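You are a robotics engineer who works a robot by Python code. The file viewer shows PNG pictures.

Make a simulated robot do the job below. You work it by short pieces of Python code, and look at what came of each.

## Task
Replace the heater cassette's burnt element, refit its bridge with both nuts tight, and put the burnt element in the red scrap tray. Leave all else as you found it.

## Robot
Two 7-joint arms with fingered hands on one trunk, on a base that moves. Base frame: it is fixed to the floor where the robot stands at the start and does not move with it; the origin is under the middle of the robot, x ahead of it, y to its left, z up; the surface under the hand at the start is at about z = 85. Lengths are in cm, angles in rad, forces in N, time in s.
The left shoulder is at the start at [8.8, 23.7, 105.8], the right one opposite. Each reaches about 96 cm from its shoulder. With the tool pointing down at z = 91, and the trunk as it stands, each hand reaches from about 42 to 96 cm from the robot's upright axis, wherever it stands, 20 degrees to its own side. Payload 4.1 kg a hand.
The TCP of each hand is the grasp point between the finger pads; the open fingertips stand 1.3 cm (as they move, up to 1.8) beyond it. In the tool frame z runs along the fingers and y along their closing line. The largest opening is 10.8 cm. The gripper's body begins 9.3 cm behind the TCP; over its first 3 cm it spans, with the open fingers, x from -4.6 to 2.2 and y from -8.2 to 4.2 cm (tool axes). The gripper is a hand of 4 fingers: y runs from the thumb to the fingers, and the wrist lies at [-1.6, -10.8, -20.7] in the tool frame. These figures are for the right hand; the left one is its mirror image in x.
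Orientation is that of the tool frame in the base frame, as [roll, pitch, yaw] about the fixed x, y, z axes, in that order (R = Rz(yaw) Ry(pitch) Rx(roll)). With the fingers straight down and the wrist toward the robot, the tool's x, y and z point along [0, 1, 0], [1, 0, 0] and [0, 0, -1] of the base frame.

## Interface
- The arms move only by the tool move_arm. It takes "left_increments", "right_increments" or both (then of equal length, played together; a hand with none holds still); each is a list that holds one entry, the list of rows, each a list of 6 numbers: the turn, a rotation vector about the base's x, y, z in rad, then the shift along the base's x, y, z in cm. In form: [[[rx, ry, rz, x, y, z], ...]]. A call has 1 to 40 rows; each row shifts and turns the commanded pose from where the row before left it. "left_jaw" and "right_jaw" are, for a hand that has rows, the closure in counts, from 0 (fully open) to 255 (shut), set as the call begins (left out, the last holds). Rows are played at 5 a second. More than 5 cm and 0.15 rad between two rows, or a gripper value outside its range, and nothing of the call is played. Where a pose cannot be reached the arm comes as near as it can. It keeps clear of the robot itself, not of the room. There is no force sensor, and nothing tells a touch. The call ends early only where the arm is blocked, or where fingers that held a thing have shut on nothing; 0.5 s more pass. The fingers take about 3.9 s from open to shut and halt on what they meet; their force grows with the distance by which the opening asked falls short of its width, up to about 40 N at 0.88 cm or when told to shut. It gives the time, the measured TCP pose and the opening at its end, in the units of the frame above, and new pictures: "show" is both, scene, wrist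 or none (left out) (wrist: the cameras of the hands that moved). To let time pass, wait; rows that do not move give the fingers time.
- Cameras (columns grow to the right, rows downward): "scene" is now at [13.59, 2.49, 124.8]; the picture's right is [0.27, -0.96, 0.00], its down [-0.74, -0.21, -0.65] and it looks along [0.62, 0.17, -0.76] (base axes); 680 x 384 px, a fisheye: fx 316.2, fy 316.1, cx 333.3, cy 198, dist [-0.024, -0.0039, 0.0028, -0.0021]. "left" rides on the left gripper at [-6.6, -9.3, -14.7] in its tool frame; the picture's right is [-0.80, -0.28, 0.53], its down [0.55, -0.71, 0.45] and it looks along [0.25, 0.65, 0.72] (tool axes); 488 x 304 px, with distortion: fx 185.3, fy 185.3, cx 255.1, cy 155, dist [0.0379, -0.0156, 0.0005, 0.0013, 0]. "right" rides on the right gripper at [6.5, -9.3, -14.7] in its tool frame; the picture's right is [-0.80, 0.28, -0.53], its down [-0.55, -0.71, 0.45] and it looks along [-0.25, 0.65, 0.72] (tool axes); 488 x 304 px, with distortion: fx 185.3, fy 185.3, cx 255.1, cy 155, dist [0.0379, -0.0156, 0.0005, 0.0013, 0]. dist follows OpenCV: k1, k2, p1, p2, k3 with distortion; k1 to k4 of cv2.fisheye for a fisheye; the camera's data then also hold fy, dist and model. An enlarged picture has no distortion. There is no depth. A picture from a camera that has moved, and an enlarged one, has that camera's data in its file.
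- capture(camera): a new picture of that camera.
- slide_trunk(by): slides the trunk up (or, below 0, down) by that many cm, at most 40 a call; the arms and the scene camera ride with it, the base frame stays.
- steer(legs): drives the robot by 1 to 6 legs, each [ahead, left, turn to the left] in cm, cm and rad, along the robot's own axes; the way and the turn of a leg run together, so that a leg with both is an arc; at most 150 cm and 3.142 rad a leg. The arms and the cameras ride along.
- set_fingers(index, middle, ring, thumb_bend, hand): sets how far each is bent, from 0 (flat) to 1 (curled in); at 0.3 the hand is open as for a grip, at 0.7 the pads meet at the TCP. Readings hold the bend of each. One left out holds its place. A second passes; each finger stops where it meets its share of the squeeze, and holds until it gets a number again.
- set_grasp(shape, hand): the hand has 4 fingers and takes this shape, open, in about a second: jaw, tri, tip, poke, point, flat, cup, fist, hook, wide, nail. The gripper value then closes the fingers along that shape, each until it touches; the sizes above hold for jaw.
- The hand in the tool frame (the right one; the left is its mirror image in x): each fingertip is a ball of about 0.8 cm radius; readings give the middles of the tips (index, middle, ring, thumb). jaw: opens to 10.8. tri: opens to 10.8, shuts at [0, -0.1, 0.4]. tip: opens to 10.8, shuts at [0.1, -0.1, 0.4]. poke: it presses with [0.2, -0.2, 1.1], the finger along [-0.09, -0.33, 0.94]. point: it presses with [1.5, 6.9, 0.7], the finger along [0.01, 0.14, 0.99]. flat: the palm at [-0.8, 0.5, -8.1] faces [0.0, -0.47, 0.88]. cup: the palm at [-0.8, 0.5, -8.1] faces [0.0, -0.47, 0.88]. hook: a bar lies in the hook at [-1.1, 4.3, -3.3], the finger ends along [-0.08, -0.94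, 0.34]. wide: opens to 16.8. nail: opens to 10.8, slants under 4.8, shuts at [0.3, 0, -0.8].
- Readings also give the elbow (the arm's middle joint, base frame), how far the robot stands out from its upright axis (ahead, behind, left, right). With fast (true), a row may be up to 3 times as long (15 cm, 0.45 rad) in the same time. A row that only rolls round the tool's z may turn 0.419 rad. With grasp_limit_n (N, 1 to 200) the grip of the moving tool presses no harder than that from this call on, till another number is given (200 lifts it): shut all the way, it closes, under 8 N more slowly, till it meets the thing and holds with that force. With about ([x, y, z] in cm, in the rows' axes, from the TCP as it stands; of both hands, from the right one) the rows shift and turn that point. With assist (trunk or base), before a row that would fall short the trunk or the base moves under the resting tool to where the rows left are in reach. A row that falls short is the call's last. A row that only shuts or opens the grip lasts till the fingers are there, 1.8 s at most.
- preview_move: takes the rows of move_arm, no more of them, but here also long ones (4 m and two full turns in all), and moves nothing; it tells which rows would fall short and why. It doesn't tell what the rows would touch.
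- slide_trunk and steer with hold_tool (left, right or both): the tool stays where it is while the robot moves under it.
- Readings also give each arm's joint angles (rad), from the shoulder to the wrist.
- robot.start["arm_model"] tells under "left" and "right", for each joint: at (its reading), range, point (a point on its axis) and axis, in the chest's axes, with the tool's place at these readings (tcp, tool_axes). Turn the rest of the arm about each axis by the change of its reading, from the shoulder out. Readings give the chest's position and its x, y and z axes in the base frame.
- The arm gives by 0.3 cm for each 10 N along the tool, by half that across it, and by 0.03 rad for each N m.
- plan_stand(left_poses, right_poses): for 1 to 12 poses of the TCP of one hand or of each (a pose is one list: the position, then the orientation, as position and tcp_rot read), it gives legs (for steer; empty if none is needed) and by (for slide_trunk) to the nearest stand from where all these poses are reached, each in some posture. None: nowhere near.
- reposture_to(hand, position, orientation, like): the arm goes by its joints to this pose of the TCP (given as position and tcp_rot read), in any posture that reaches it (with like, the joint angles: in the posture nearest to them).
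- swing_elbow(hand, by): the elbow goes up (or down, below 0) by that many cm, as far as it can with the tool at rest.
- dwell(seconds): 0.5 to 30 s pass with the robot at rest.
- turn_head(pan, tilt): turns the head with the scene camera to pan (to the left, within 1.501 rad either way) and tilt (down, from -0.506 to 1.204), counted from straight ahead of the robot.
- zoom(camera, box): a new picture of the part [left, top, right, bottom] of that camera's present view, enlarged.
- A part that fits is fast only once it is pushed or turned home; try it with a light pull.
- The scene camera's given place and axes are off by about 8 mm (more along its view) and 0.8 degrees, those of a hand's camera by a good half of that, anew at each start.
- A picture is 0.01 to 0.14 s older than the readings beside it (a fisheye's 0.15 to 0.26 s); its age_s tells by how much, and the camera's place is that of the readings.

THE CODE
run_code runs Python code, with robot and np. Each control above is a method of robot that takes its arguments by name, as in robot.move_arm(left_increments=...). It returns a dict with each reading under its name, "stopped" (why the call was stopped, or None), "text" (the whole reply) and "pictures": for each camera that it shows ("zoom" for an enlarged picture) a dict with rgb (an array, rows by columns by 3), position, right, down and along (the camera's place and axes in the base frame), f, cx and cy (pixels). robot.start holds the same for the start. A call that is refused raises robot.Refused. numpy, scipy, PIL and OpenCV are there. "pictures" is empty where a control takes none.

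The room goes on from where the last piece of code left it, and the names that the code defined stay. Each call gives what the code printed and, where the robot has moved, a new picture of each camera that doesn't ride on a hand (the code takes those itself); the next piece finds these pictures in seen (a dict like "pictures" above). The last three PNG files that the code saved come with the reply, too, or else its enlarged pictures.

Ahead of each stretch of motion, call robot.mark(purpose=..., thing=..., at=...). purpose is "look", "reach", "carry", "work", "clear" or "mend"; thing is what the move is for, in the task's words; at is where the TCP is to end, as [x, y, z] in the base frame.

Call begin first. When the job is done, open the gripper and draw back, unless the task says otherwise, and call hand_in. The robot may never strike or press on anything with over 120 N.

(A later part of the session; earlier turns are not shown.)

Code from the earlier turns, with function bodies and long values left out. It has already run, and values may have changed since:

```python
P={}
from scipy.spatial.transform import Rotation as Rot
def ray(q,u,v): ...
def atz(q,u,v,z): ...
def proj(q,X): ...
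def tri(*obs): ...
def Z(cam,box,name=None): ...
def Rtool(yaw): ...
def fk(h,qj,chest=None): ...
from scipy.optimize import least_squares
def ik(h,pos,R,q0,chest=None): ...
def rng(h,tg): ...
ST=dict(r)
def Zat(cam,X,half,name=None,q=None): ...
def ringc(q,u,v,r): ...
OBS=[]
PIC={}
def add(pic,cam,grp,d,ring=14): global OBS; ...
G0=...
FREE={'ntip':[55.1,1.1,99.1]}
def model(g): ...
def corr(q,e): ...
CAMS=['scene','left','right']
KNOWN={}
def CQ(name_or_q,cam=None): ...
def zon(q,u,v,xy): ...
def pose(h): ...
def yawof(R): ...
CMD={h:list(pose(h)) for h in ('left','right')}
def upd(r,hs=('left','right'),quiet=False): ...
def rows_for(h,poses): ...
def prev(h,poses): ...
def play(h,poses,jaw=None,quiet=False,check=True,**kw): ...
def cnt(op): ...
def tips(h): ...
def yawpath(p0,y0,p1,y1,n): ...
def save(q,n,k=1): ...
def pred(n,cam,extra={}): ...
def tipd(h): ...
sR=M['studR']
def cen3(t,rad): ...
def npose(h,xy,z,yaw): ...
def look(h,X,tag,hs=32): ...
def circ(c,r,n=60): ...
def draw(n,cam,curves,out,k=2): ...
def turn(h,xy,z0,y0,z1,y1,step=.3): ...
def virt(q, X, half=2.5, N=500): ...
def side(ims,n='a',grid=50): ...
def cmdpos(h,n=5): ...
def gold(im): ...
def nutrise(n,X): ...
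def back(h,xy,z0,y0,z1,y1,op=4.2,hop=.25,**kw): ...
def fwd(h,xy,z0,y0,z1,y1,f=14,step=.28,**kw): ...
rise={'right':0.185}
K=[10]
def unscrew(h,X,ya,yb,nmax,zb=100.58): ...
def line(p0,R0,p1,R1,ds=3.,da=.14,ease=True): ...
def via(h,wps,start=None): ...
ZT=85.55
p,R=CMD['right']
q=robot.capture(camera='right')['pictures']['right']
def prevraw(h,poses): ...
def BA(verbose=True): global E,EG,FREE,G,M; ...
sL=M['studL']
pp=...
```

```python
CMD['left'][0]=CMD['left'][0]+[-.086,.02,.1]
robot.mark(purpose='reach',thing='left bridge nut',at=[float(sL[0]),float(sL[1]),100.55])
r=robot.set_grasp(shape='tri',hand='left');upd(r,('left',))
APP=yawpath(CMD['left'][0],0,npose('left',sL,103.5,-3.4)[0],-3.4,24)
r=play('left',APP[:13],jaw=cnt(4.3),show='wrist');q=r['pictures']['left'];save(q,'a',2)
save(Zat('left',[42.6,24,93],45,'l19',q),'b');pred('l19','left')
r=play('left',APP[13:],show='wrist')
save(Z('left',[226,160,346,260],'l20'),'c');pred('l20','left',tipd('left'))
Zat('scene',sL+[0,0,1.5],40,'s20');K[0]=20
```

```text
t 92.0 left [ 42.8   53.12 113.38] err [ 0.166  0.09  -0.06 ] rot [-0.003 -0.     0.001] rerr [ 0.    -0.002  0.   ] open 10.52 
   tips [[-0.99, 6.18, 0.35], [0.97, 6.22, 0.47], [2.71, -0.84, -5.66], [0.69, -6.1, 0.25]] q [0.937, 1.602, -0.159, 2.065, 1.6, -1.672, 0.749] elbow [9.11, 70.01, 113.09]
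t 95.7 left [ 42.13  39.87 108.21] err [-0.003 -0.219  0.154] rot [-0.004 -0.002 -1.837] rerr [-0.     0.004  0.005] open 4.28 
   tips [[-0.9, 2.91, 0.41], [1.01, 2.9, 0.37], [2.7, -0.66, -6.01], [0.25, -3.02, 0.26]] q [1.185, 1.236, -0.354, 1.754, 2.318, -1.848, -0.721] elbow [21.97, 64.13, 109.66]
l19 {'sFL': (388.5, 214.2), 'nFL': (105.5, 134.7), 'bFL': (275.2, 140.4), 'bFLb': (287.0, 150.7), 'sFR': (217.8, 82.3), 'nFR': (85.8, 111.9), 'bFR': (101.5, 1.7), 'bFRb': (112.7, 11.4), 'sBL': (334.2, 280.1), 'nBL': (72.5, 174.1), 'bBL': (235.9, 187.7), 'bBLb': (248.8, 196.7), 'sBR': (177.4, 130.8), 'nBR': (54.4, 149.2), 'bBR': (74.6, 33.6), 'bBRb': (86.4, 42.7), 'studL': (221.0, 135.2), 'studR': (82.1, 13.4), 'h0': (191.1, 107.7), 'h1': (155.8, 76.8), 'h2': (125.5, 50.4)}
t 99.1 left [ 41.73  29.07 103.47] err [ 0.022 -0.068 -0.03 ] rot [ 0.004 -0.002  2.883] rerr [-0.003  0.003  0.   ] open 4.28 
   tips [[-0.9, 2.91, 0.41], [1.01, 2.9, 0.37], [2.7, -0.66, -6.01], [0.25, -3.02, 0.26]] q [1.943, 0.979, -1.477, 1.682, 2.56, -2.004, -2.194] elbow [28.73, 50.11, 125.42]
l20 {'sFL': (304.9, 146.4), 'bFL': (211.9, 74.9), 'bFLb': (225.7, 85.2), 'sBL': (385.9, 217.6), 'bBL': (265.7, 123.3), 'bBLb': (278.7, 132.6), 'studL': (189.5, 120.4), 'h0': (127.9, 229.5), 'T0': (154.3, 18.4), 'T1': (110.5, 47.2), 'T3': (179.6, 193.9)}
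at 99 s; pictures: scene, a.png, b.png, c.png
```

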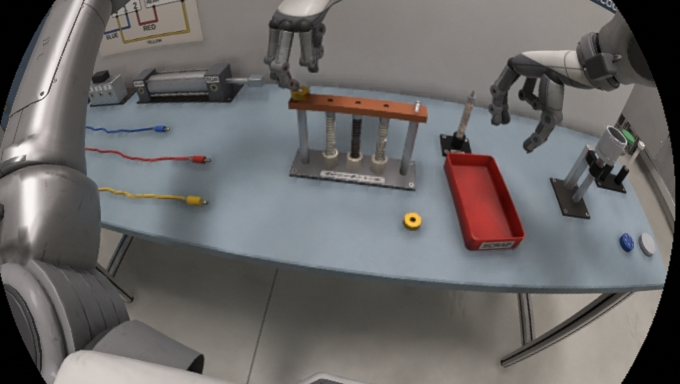

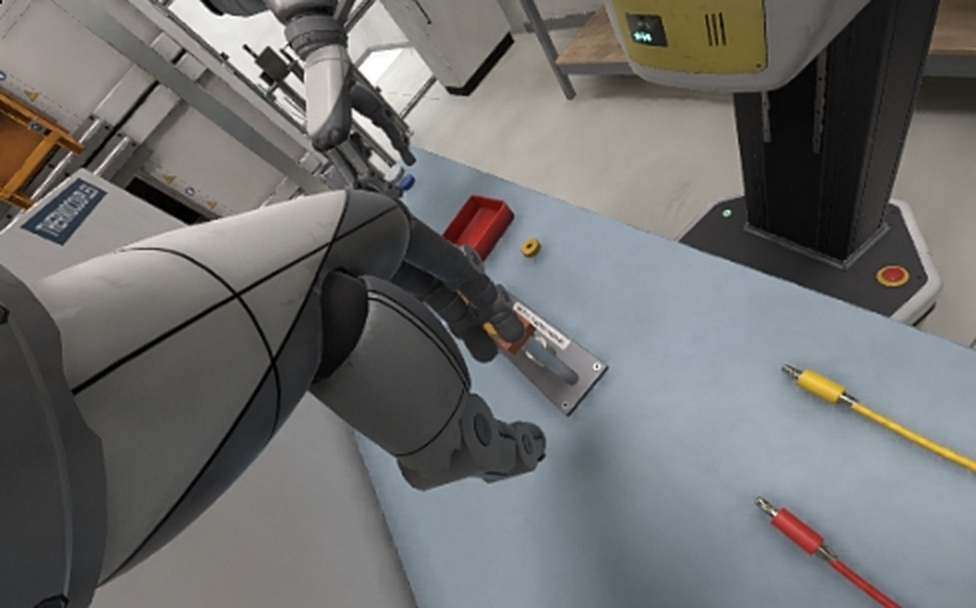

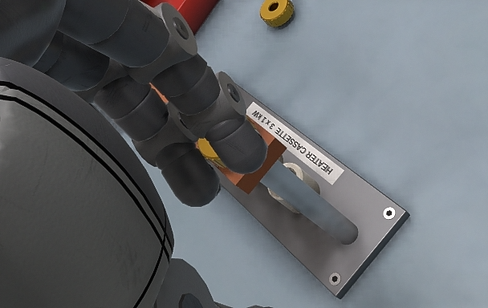

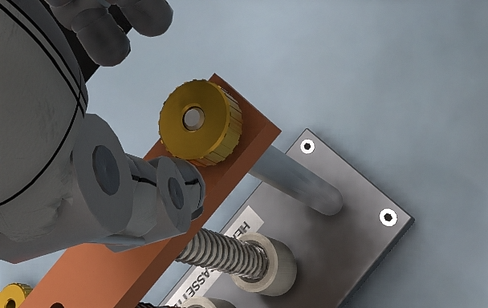

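```python
add('l19','left','l19',dict(sFL=(389,213),sBL=(334.5,279)),10)
add('l20','left','l20',dict(sFL=(307,146.5),sBL=(388,217),studL=(192.5,118),bFL=(214.5,73),bBLb=(281.5,130.5)),13)
BA();sL=M['studL'];sR=M['studR']
play('left',[npose('left',sL,102,-3.4),npose('left',sL,101,-3.4),npose('left',sL,100.55,-3.4)])
look('left',sL,'21');print(nutrise('s21',sL),nutrise('z1b',sL))
robot.mark(purpose='work',thing='left bridge nut',at=[float(sL[0]),float(sL[1]),100.7])
fwd('left',sL,100.55,-3.4,100.68,1.9,f=20,step=.25)
look('left',sL,'22');K[0]=22;print(nutrise('s22',sL),cen3(ST['left_fingertips'],0))
side([virt(CQ(n,'scene'),sL) for n in ('z1b','s21','s22')])
side([P['l21']['rgb'],P['l22']['rgb']],'b',0)
```

```text
{'cx': (42.641, 0.04), 'cy': (20.356, 0.04), 'psi': (0.11, 0.0), 'zp': (86.202, 0.09), 'a': (2.697, 0.01), 'b': (10.155, 0.03), 'L': (8.761, 0.02), 'zs': (100.923, 0.06), 'zb': (99.462, 0.06), 'd': (4.181, 0.02), 'w': (1.477, 0.01), 'l': (10.359, 0.03), 't': (1.186, 0.02), 'nx': (54.784, 0.07), 'ny': (1.594, 0.06), 'npsi': (0.109, 0.0), 'nz': (86.129, 0.11), 'na': (2.399, 0.01)}
{'ntip': array([54.768,  1.606, 99.277])}
{'scene': array([ 0.003,  0.009,  0.001, -1.526,  0.255, -0.272]), 'left': array([ 0.007, -0.   , -0.004, -0.11 ,  0.279,  0.236]), 'right': array([-0.004, -0.002, -0.005, -0.27 ,  0.126,  0.219])}
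[('nr', 'bFR', array([-2.2, -0.5])), ('s2a', 'k2', array([4.2, 0. ])), ('r3b', 'k3', array([-1.2,  2.6])), ('r3b', 'k4', array([2.4, 5.1])), ('s3a', 'k5', array([ 2.9, -0.2]))] 25.80657158907513
[ 43.605  11.648 100.923] [ 41.677  29.063 100.923]
t 100.2 left [ 41.66  28.99 100.71] err [-0.042 -0.17   0.16 ] rot [ 0.004 -0.002  2.883] rerr [-0.003  0.003  0.   ] open 4.28 
   tips [[-0.9, 2.91, 0.41], [1.01, 2.9, 0.37], [2.7, -0.66, -6.01], [0.25, -3.02, 0.26]] q [1.894, 0.976, -1.475, 1.724, 2.522, -1.958, -2.19] elbow [28.87, 50.64, 124.17]
-0.018 0.004
t 106.7 left [ 41.61  28.97 100.79] err [-0.162 -0.125  0.11 ] rot [-0.001 -0.002  1.898] rerr [ 0.002 -0.    -0.002] open 1.95 
   tips [[-1.0, 1.72, 0.44], [0.94, 1.64, 0.43], [2.84, -0.55, -7.05], [0.11, -1.89, 0.22]] q [2.492, 0.745, -2.217, 1.986, 2.34, -1.56, 2.976] elbow [21.22, 38.56, 138.95]
0.11 [-0.098  0.022  1.923]
at 107 s; pictures: scene, a.png, b.png
```

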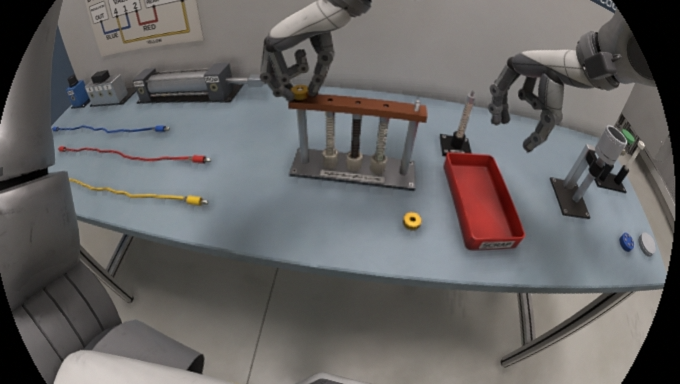

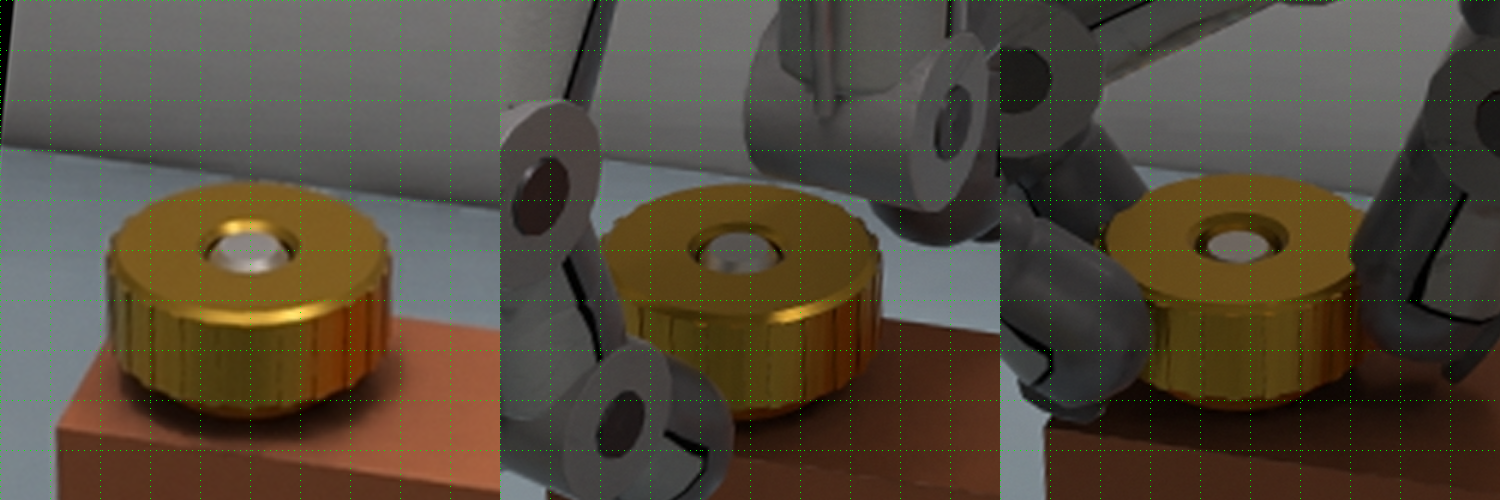

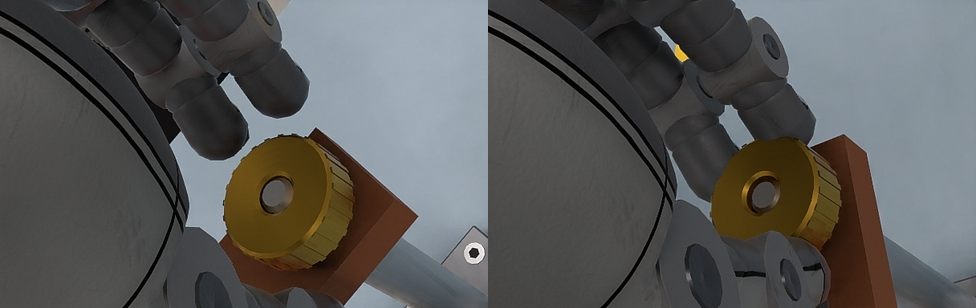

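```python
rise['left']=.105
unscrew('left',sL,-3.4,1.9,5,zb=100.55)
```

```text
23 117.4 rise 0.213 exp 0.21 err [-0.112 -0.015 -0.02 ] [ 0.031 -0.036  1.884] [2.47, 0.768, -2.183, 1.981, 2.328, -1.59, 2.99]
24 128.2 rise 0.306 exp 0.316 err [-0.132 -0.025 -0.036] [-0.09  -0.014  1.953] [2.466, 0.771, -2.173, 1.986, 2.321, -1.597, 2.997]
25 138.8 rise 0.421 exp 0.421 err [-0.072 -0.055  0.099] [-0.198 -0.041  1.982] [2.45, 0.789, -2.145, 1.99, 2.309, -1.616, 3.014]
26 149.7 rise 0.56 exp 0.527 err [-0.092 -0.225 -0.047] [-0.133  0.107  1.869] [2.475, 0.766, -2.182, 1.981, 2.328, -1.592, 2.99]
27 160.3 rise 0.628 exp 0.632 err [-0.132 -0.085  0.018] [-0.037  0.001  1.906] [2.459, 0.785, -2.154, 1.984, 2.318, -1.613, 3.002]
at 160 s; pictures: scene, a.png, b.png
```

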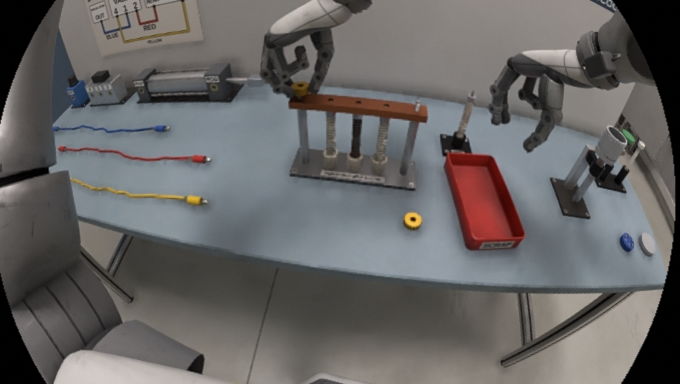

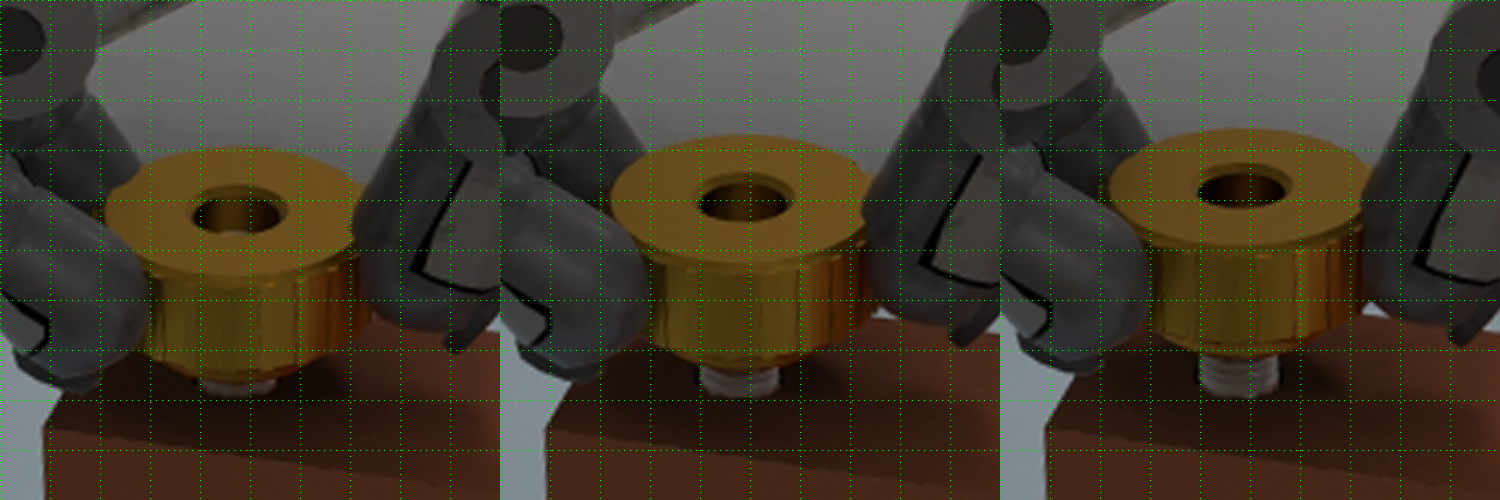

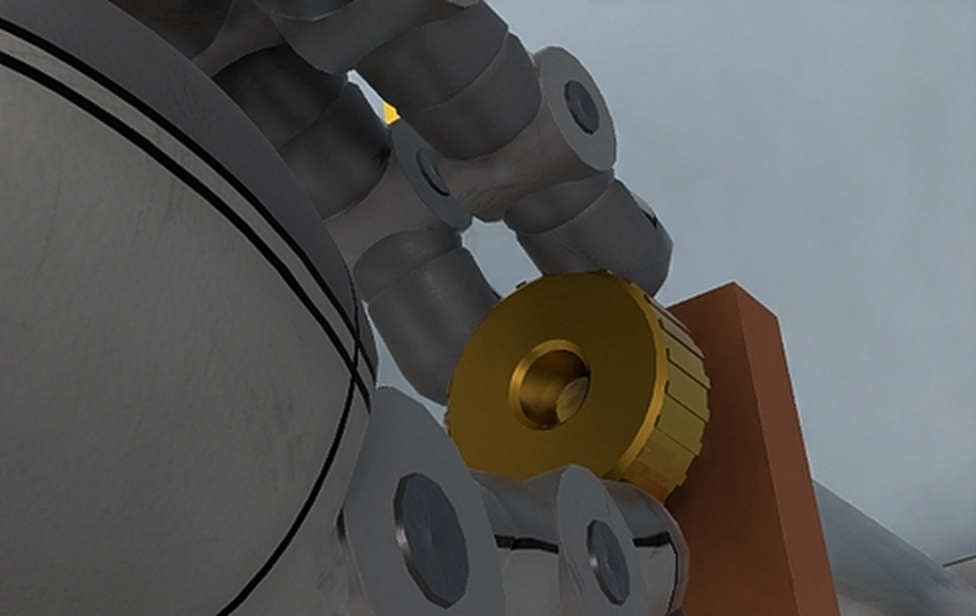

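```python
p,R=CMD['left']
robot.mark(purpose='carry',thing='left bridge nut',at=[45,38,86.8])
play('left',[(p+[0,0,.2],R),(p+[0,0,.4],R)])
look('left',sL,'28');K[0]=28;print(nutrise('s28',sL),cen3(ST['left_fingertips'],0))
side([virt(CQ(n,'scene'),sL) for n in ('s27','s28')]);save(P['l28'],'b',2)
q=CQ(seen['scene'],'scene')
for uv in [(210,202),(212,160),(170,128),(265,80)]:print(atz(q,*uv,86))
p,R=CMD['left']
for yw,xy in ((0,[46,38]),(-.4,[45,38]),(.3,[48,39]),(1.5,[32,28]),(1.0,[32,28])):
    pp=via('left',[(p+[0,0,1.6],R,.6),([43,34,103.5],Rtool(1.2)),([xy[0],xy[1]+1,96],Rtool(yw+.3)),([*xy,89],Rtool(yw)),([*xy,86.8],Rtool(yw),.6)])
    print(yw,xy,prev('left',pp))
```

```text
t 161.2 left [ 41.6   29.04 101.42] err [-0.172 -0.055 -0.282] rot [0.007 0.003 1.894] rerr [-0.005  0.006 -0.006] open 1.54 
   tips [[-1.09, 1.59, 0.41], [0.97, 1.62, 0.36], [2.72, -0.42, -7.19], [0.1, -1.9, 0.36]] q [2.461, 0.787, -2.152, 1.981, 2.321, -1.62, 2.998] elbow [21.78, 39.76, 138.18]
0.87 [-0.037  0.001  1.906]
[28.315 41.857 86.   ]
[37.714 46.995 86.   ]
[45.082 63.957 86.   ]
[69.006 49.971 86.   ]
0 [46, 38] (True, 'every row is in reach')
-0.4 [45, 38] (True, 'every row is in reach')
0.3 [48, 39] (True, 'every row is in reach')
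1.5 [32, 28] (True, 'every row is in reach')
1.0 [32, 28] (False, 'left hand would fall short: row 14, 15, 16, 19 (row 14: joint 3, 4 at its end (1 is at the shoulder); short by 2.2 cm and 0.087 rad; another posture of the arm reaches the last pose; with assist the robot looks for a place from which the rows are in reach)')
at 161 s; pictures: scene, a.png, b.png
```

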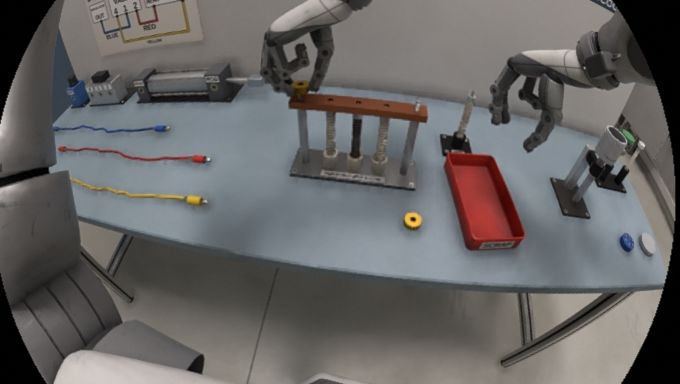

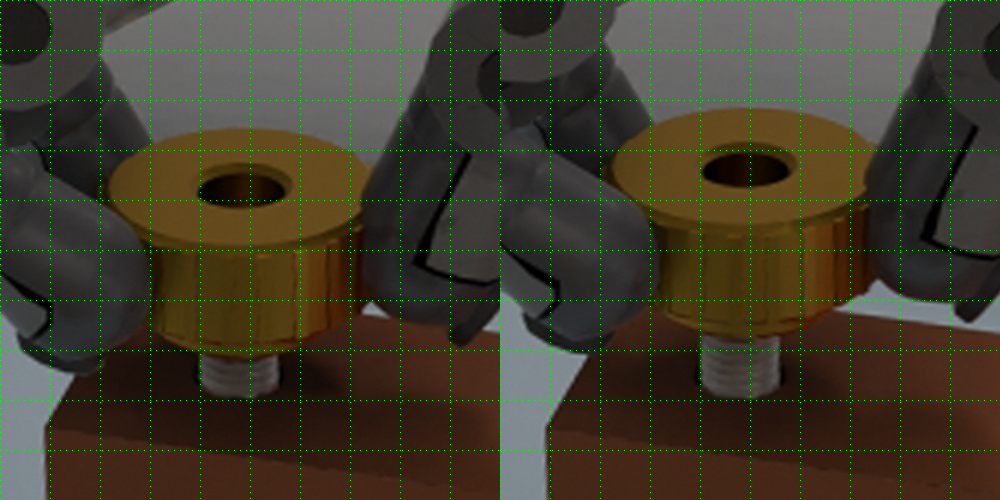

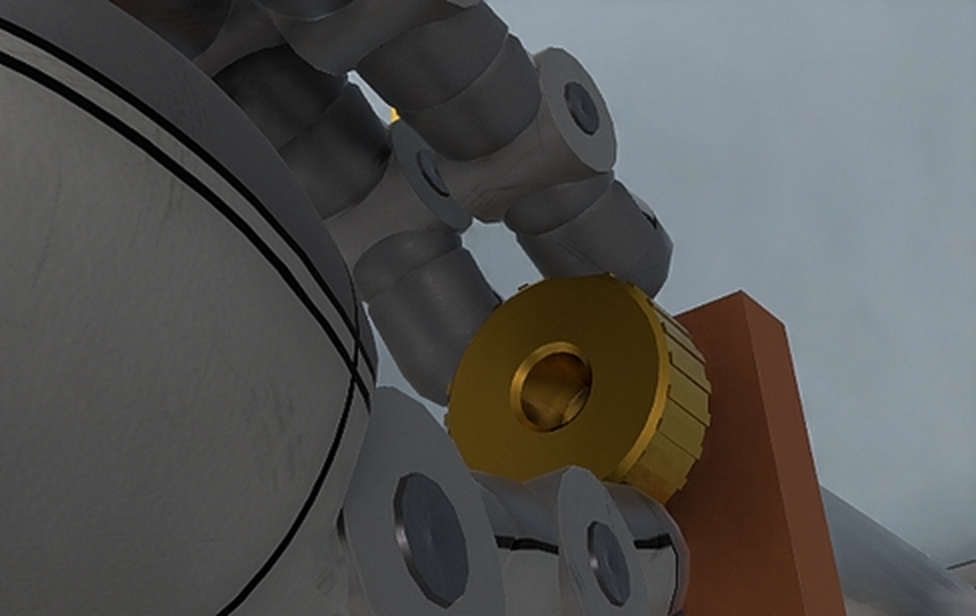

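```python
robot.mark(purpose='carry',thing='left bridge nut',at=[45,39,86.85])
play('left',via('left',[(p+[0,0,1.8],R,.45)]))
look('left',sL+[0,0,1.5],'29');K[0]=29
side([virt(CQ(n,'scene'),sL+[0,0,1],3.5) for n in ('s29',)]);save(P['l29'],'b',2)
```

```text
t 162.6 left [ 41.72  28.79 103.49] err [-0.052 -0.305 -0.012] rot [0.007 0.003 1.889] rerr [-0.005  0.006 -0.011] open 1.48 
   tips [[-1.06, 1.41, 0.5], [0.82, 1.54, 0.39], [2.72, -0.42, -7.19], [0.07, -2.05, 0.41]] q [2.484, 0.794, -2.14, 1.953, 2.339, -1.662, 2.971] elbow [20.88, 39.82, 138.95]
at 163 s; pictures: scene, a.png, b.png
```

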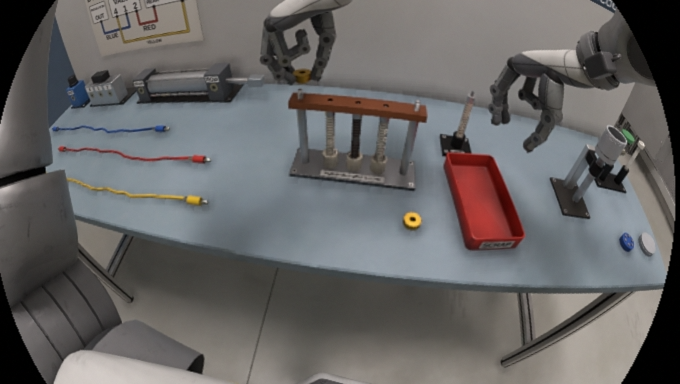

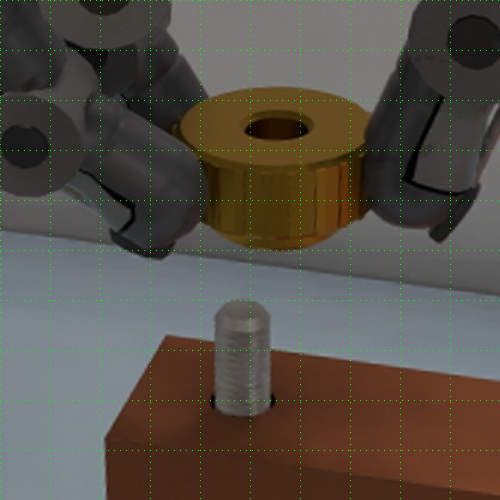

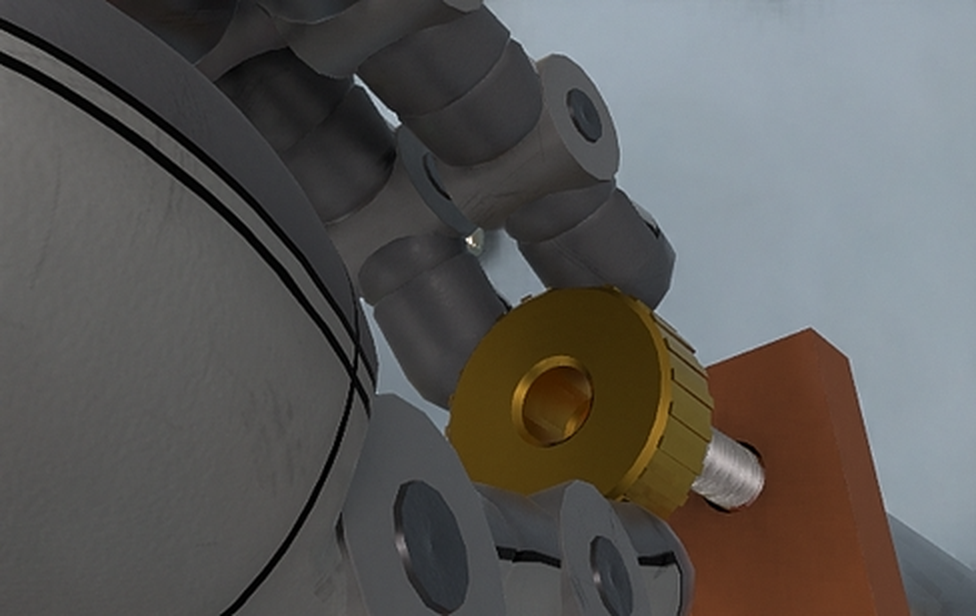

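```python
pp=via('left',[([43.5,37,103.5],Rtool(1.2)),([45,39.5,95],Rtool(.1)),([45,39,89.5],Rtool(-.3)),([45,39,88],Rtool(-.3)),([45,39,86.8],Rtool(-.3),.4)])
play('left',pp)
look('left',[45,39,86.5],'30');K[0]=30
side([virt(CQ('s30','scene'),np.array([45,39,86.5]),4)]);save(P['l30'],'b',2)
```

```text
t 167.1 left [45.05 38.68 86.83] err [ 0.05 -0.32  0.03] rot [-0.001 -0.    -0.308] rerr [-0.001 -0.    -0.008] open 1.61 
   tips [[-1.01, 1.54, 0.47], [0.92, 1.49, 0.4], [2.72, -0.42, -7.19], [0.1, -2.03, 0.25]] q [1.873, 1.567, -2.147, 2.396, 0.84, -0.677, 1.253] elbow [13.07, 66.5, 120.59]
at 167 s; pictures: scene, a.png, b.png
```

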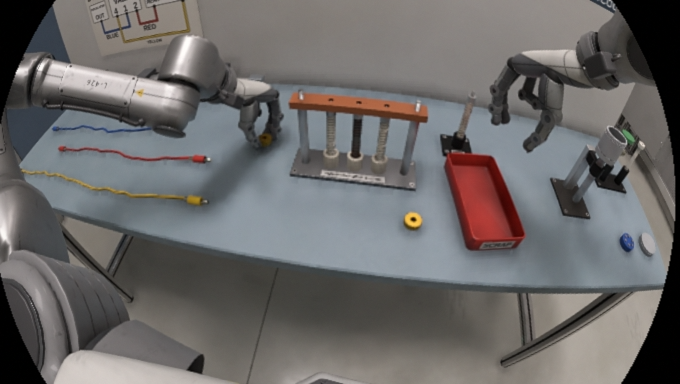

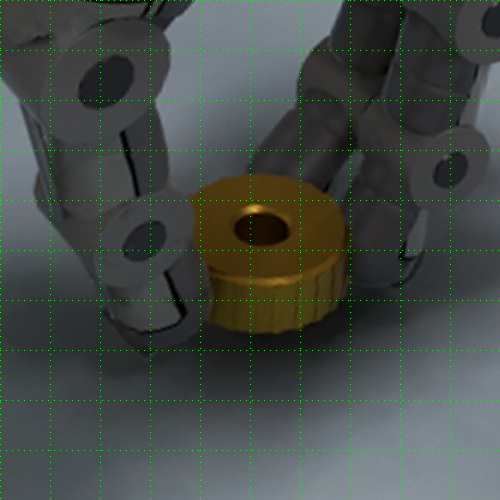

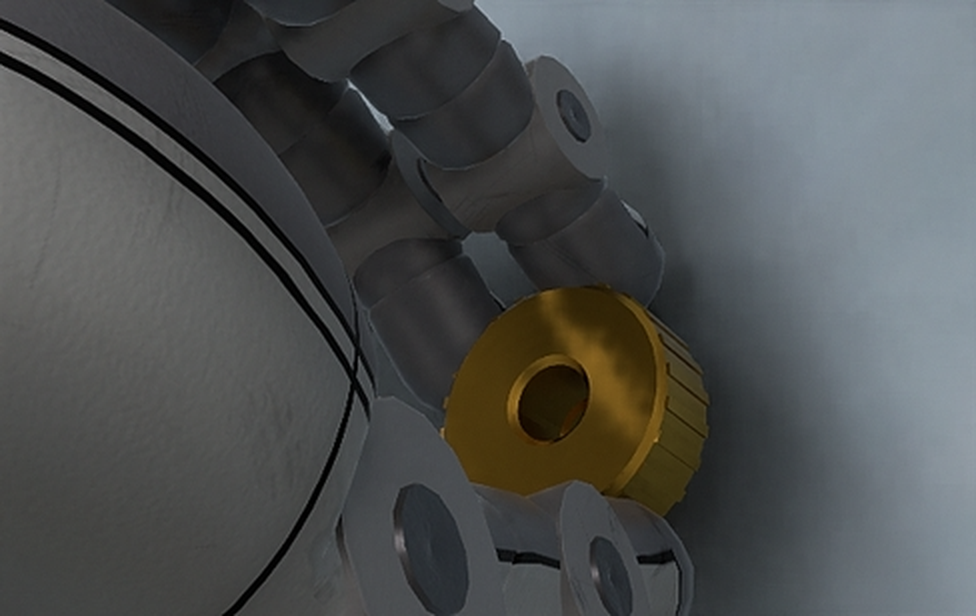

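```python
print(cmdpos('left').mean(0)+pose('left')[0]-CMD['left'][0])
p,R=CMD['left'];C0=np.array([G['cx'],G['cy'],0]);PSI=G['psi']
robot.mark(purpose='clear',thing='left bridge nut',at=[45,39,89.3])
play('left',[(p,R)]+via('left',[(p+[0,0,2.5],R,1.3)]),jaw=cnt(4.6))
robot.mark(purpose='reach',thing='bridge',at=[G['cx'],G['cy'],99.15])
pp=via('left',[([45,38.5,100],Rtool(-.2),3.5),([44.5,35.5,104.2],Rtool(-.1)),([43,25,104.5],Rtool(.08),3.6),(C0+[0,1,103],Rtool(PSI)),(C0+[0,0,101.3],Rtool(PSI)),(C0+[0,0,99.15],Rtool(PSI),.8)])
play('left',pp)
BC=C0+[0,0,G['zb']]
save(Zat('scene',BC,80,'s31'),'a');save(Z('left',[180,110,380,250],'l31'),'b',2);save(Zat('right',BC,60,'r31'),'c',2);K[0]=31
pred('l31','left',tipd('left'))
```

```text
[-0.06  -0.238 -0.022]
t 169.2 left [44.85 38.78 89.21] err [-0.15 -0.22 -0.09] rot [-0.001 -0.    -0.308] rerr [-0.001 -0.    -0.008] open 4.73 
   tips [[-0.99, 3.12, 0.39], [1.03, 3.12, 0.43], [2.7, -0.79, -6.0], [0.29, -3.1, 0.33]] q [1.941, 1.59, -2.133, 2.407, 0.958, -0.703, 1.18] elbow [12.09, 66.49, 121.49]
t 172.6 left [42.55 20.05 98.97] err [-0.091 -0.306 -0.18 ] rot [-0.002  0.002  0.102] rerr [-0.002  0.001 -0.008] open 4.73 
   tips [[-0.99, 3.12, 0.39], [1.03, 3.12, 0.43], [2.7, -0.79, -6.0], [0.29, -3.1, 0.33]] q [2.274, 1.073, -1.95, 2.454, 1.295, -1.148, 1.976] elbow [21.88, 50.96, 133.24]
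l31 {'nFL': (456.7, 20.8), 'sFR': (461.6, 202.8), 'bFR': (421.3, 66.5), 'bFRb': (425.3, 82.8), 'sBL': (158.8, 272.7), 'bBL': (12.4, 258.1), 'bBLb': (30.8, 262.0), 'sBR': (401.9, 131.4), 'bBR': (372.8, 18.9), 'bBRb': (378.7, 35.7), 'studL': (10.1, 266.8), 'studR': (347.9, 44.6), 'h0': (105.9, 226.6), 'h1': (177.8, 180.6), 'h2': (258.1, 129.2), 'T0': (192.5, 122.5), 'T1': (160.9, 144.3), 'T2': (39.3, 187.2), 'T3': (210.3, 254.0)}
at 173 s; pictures: scene, a.png, b.png, c.png
```

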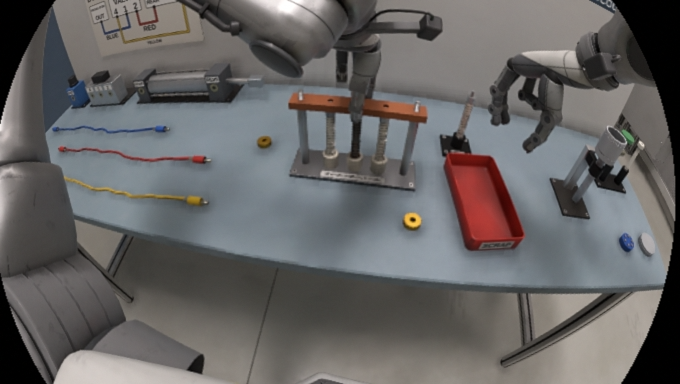

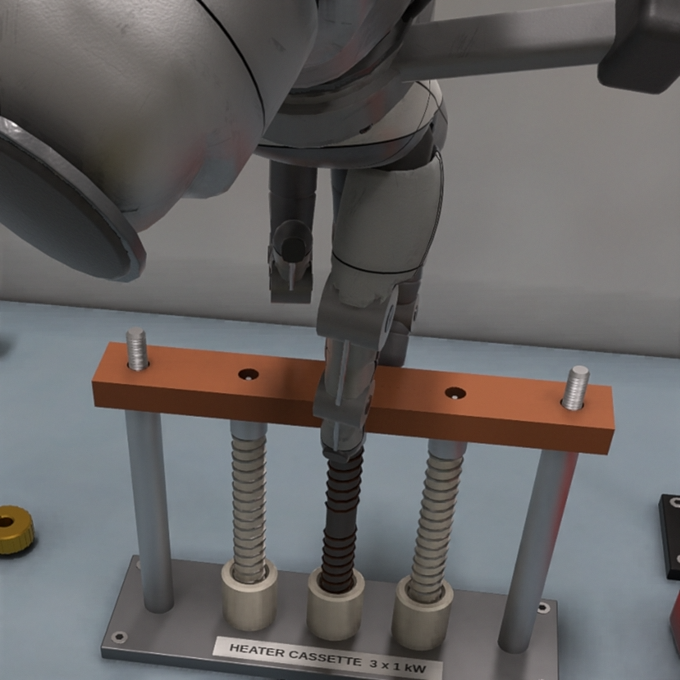

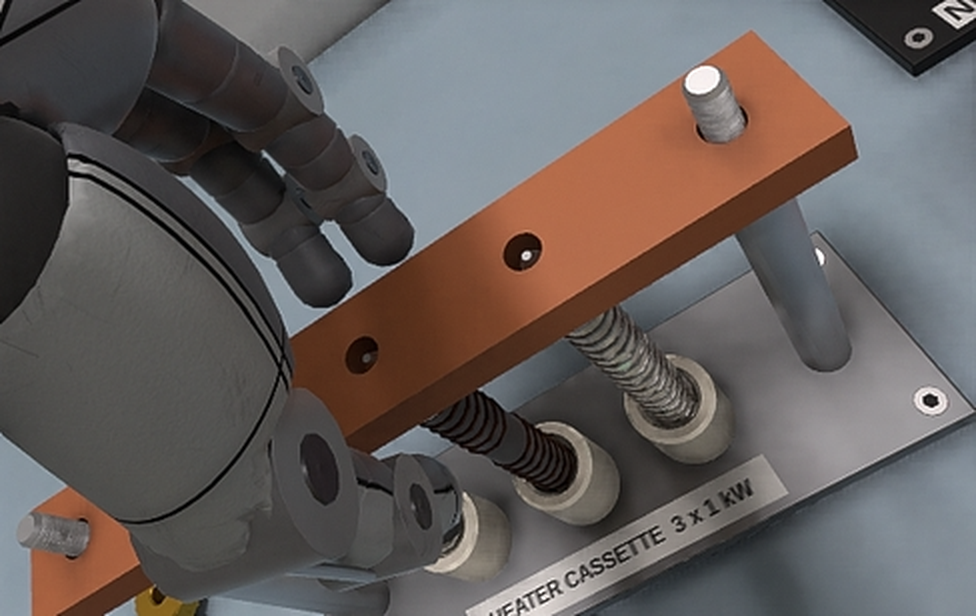

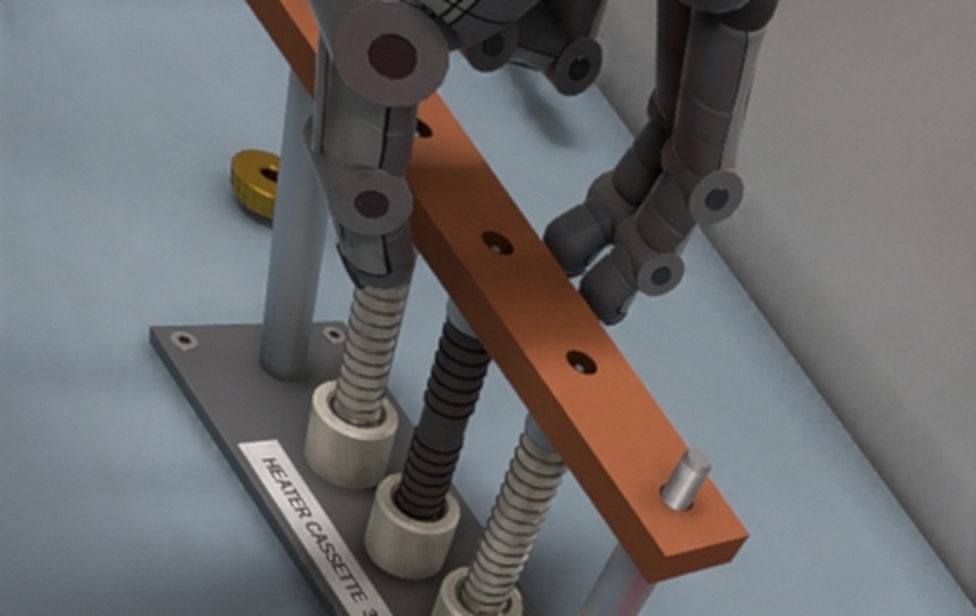

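```python
def sync(h):
    d=cmdpos(h).mean(0)+pose(h)[0]-CMD[h][0];CMD[h][0]=CMD[h][0]+d;print('sync',h,d)
add('l31','left','l31',dict(sFR=(465,200.5),studR=(352.5,39.5),studL=(13,263.5),nFL=(459,19)),12)
add('s31','scene','s31',dict(sFL=(119,637),studL=(135,330),studR=(580.5,369.5)),11)
add('r31','right','r18',dict(sFL=(91.5,169.5),studR=(349.5,230)),11)
BA();C0=np.array([G['cx'],G['cy'],0]);PSI=G['psi'];sL=M['studL'];sR=M['studR'];BC=C0+[0,0,G['zb']]
sync('left')
RB=Rtool(PSI+.006)
play('left',[(C0+[0.0,0,99.2],RB),(C0+[0.0,0,99.2],RB)],jaw=255,grasp_limit_n=14)
```

```text
{'cx': (42.648, 0.04), 'cy': (20.34, 0.03), 'psi': (0.111, 0.0), 'zp': (86.203, 0.09), 'a': (2.699, 0.01), 'b': (10.157, 0.03), 'L': (8.765, 0.02), 'zs': (100.929, 0.06), 'zb': (99.463, 0.06), 'd': (4.182, 0.02), 'w': (1.477, 0.01), 'l': (10.36, 0.02), 't': (1.184, 0.02), 'nx': (54.8, 0.07), 'ny': (1.594, 0.06), 'npsi': (0.109, 0.0), 'nz': (86.133, 0.11), 'na': (2.399, 0.01)}
{'ntip': array([54.782,  1.603, 99.278])}
{'scene': array([ 0.003,  0.009,  0.001, -1.463,  0.254, -0.254]), 'left': array([ 0.008, -0.   , -0.005, -0.164,  0.329,  0.246]), 'right': array([-0.004, -0.002, -0.006, -0.267,  0.134,  0.228])}
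[('nr', 'bFR', array([-2.3, -0.5])), ('s2a', 'k2', array([ 3.8, -0.1])), ('r3b', 'k3', array([-1.2,  2.5])), ('r3b', 'k4', array([2.4, 5. ])), ('s3a', 'k5', array([ 2.1, -0.1]))] 32.3617816411023
[ 43.617  11.628 100.929] [ 41.68   29.051 100.929]
sync left [-0.06  -0.237  0.005]
t 173.5 left [42.69 20.36 99.  ] err [ 0.042  0.02  -0.2  ] rot [-0.001  0.004  0.111] rerr [-0.001  0.003 -0.006] open 3.34 
   tips [[-1.04, 2.35, 0.39], [0.96, 2.2, 0.44], [2.7, -0.79, -6.0], [0.18, -2.55, 0.3]] q [2.274, 1.079, -1.951, 2.452, 1.299, -1.152, 1.976] elbow [21.66, 50.96, 132.93]
at 174 s; pictures: scene
```

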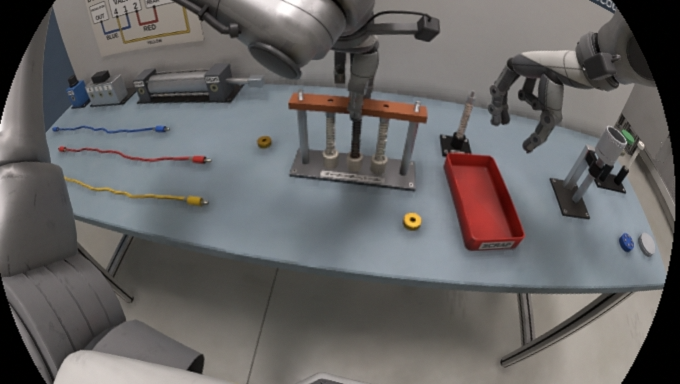

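```python
r=robot.capture(camera='left');print(r['text'])
save(Zat('scene',BC,80,'s32'),'a');save(Z('left',[180,110,380,250],'l32'),'b',2);save(Zat('right',BC,60,'r32'),'c',2);K[0]=32
```

```text
taken
at 174 s; pictures: a.png, b.png, c.png
```

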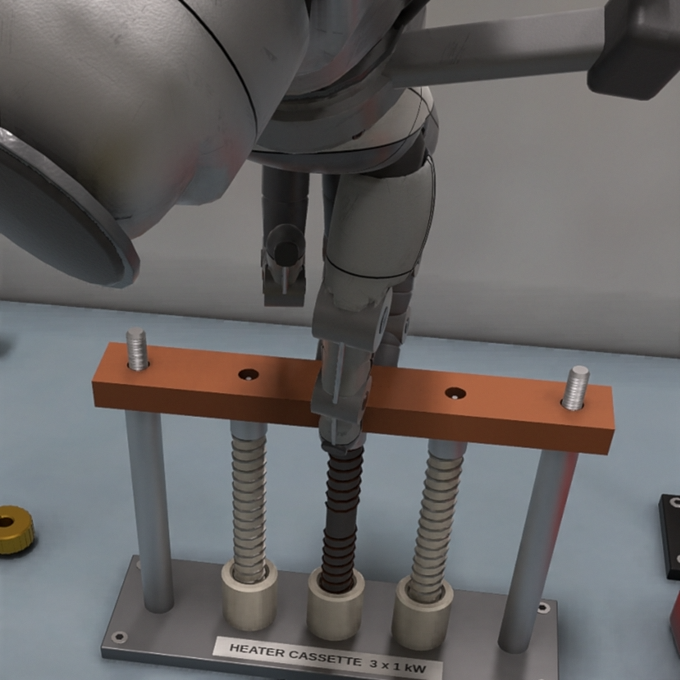

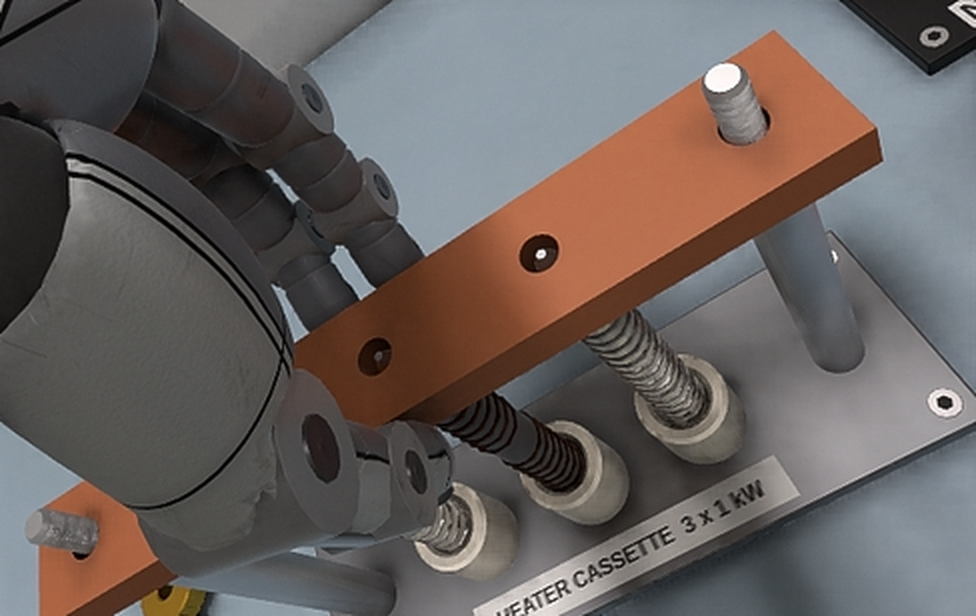

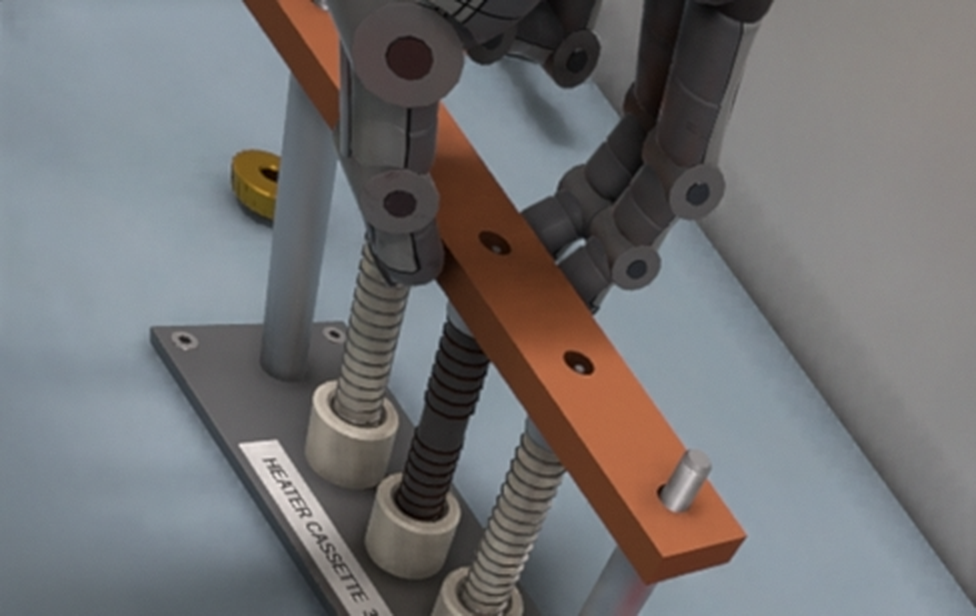

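```python
p,R=CMD['left']
robot.mark(purpose='carry',thing='bridge',at=[44,45,105])
play('left',via('left',[(p+[.06,0,1.0],R,.34)]))
save(Zat('scene',BC,80,'s33'),'a');save(Z('left',[180,110,380,250],'l33'),'b',2);save(Zat('right',BC,60,'r33'),'c',2);K[0]=33
```

```text
t 174.8 left [ 42.86  20.31 100.22] err [ 0.152 -0.03   0.02 ] rot [-0.001  0.004  0.111] rerr [-0.001  0.003 -0.006] open 2.65 
   tips [[-0.91, 2.0, 0.45], [0.93, 2.0, 0.38], [2.69, -0.59, -6.72], [0.03, -2.17, 0.33]] q [2.307, 1.082, -1.955, 2.436, 1.34, -1.141, 1.944] elbow [20.7, 51.08, 133.7]
at 175 s; pictures: scene, a.png, b.png, c.png
```

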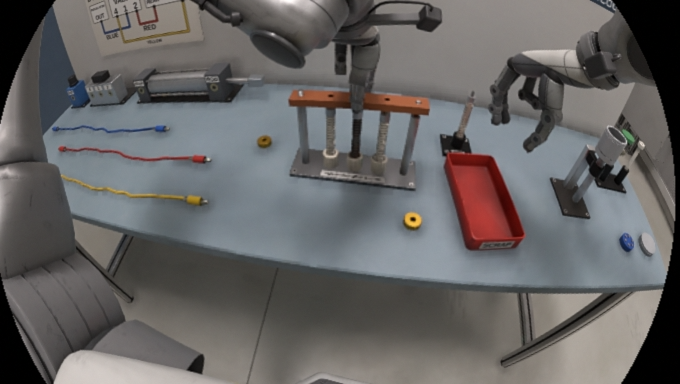

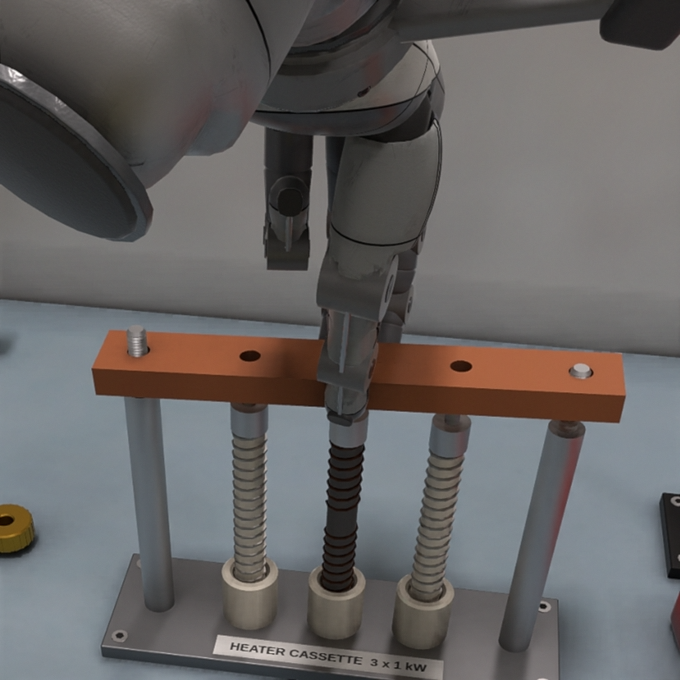

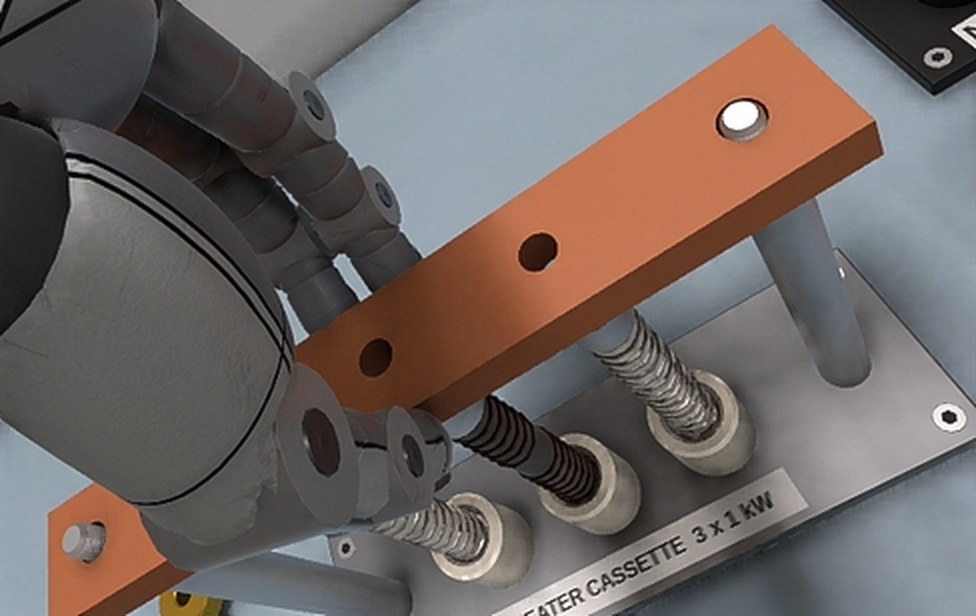

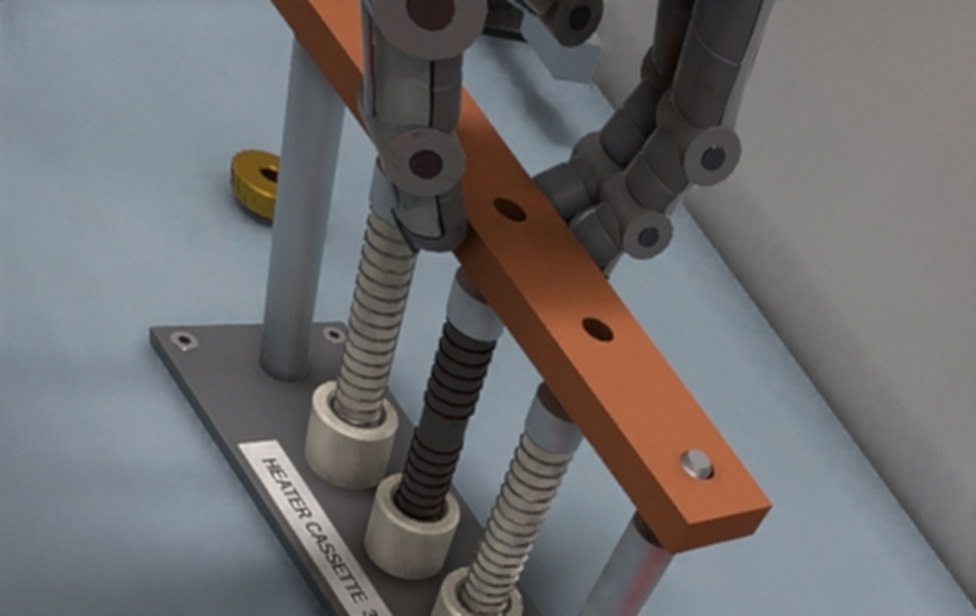

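```python
p,R=CMD['left'];ax=np.array([np.cos(PSI),np.sin(PSI),0]);ay=np.array([-np.sin(PSI),np.cos(PSI),0])
R2=Rot.from_rotvec(ax*.03)*R
play('left',[(p+[-.03,.08,.1],Rot.from_rotvec(ax*.015)*R),(p+[-.03,.08,.4],R2),(p+[-.03,.08,.8],R2)])
save(Zat('scene',BC,80,'s34'),'a');save(Z('left',[180,110,380,250],'l34'),'b',2);save(Zat('right',BC,60,'r34'),'c',2);K[0]=34
```

```text
t 175.8 left [ 42.73  20.44 100.98] err [ 0.052  0.02  -0.02 ] rot [0.03  0.002 0.109] rerr [-0.     0.002 -0.007] open 2.65 
   tips [[-0.91, 2.0, 0.45], [0.93, 2.0, 0.38], [2.71, -0.44, -7.13], [0.03, -2.17, 0.33]] q [2.33, 1.068, -1.946, 2.423, 1.382, -1.166, 1.915] elbow [20.88, 50.65, 134.6]
at 176 s; pictures: scene, a.png, b.png, c.png
```

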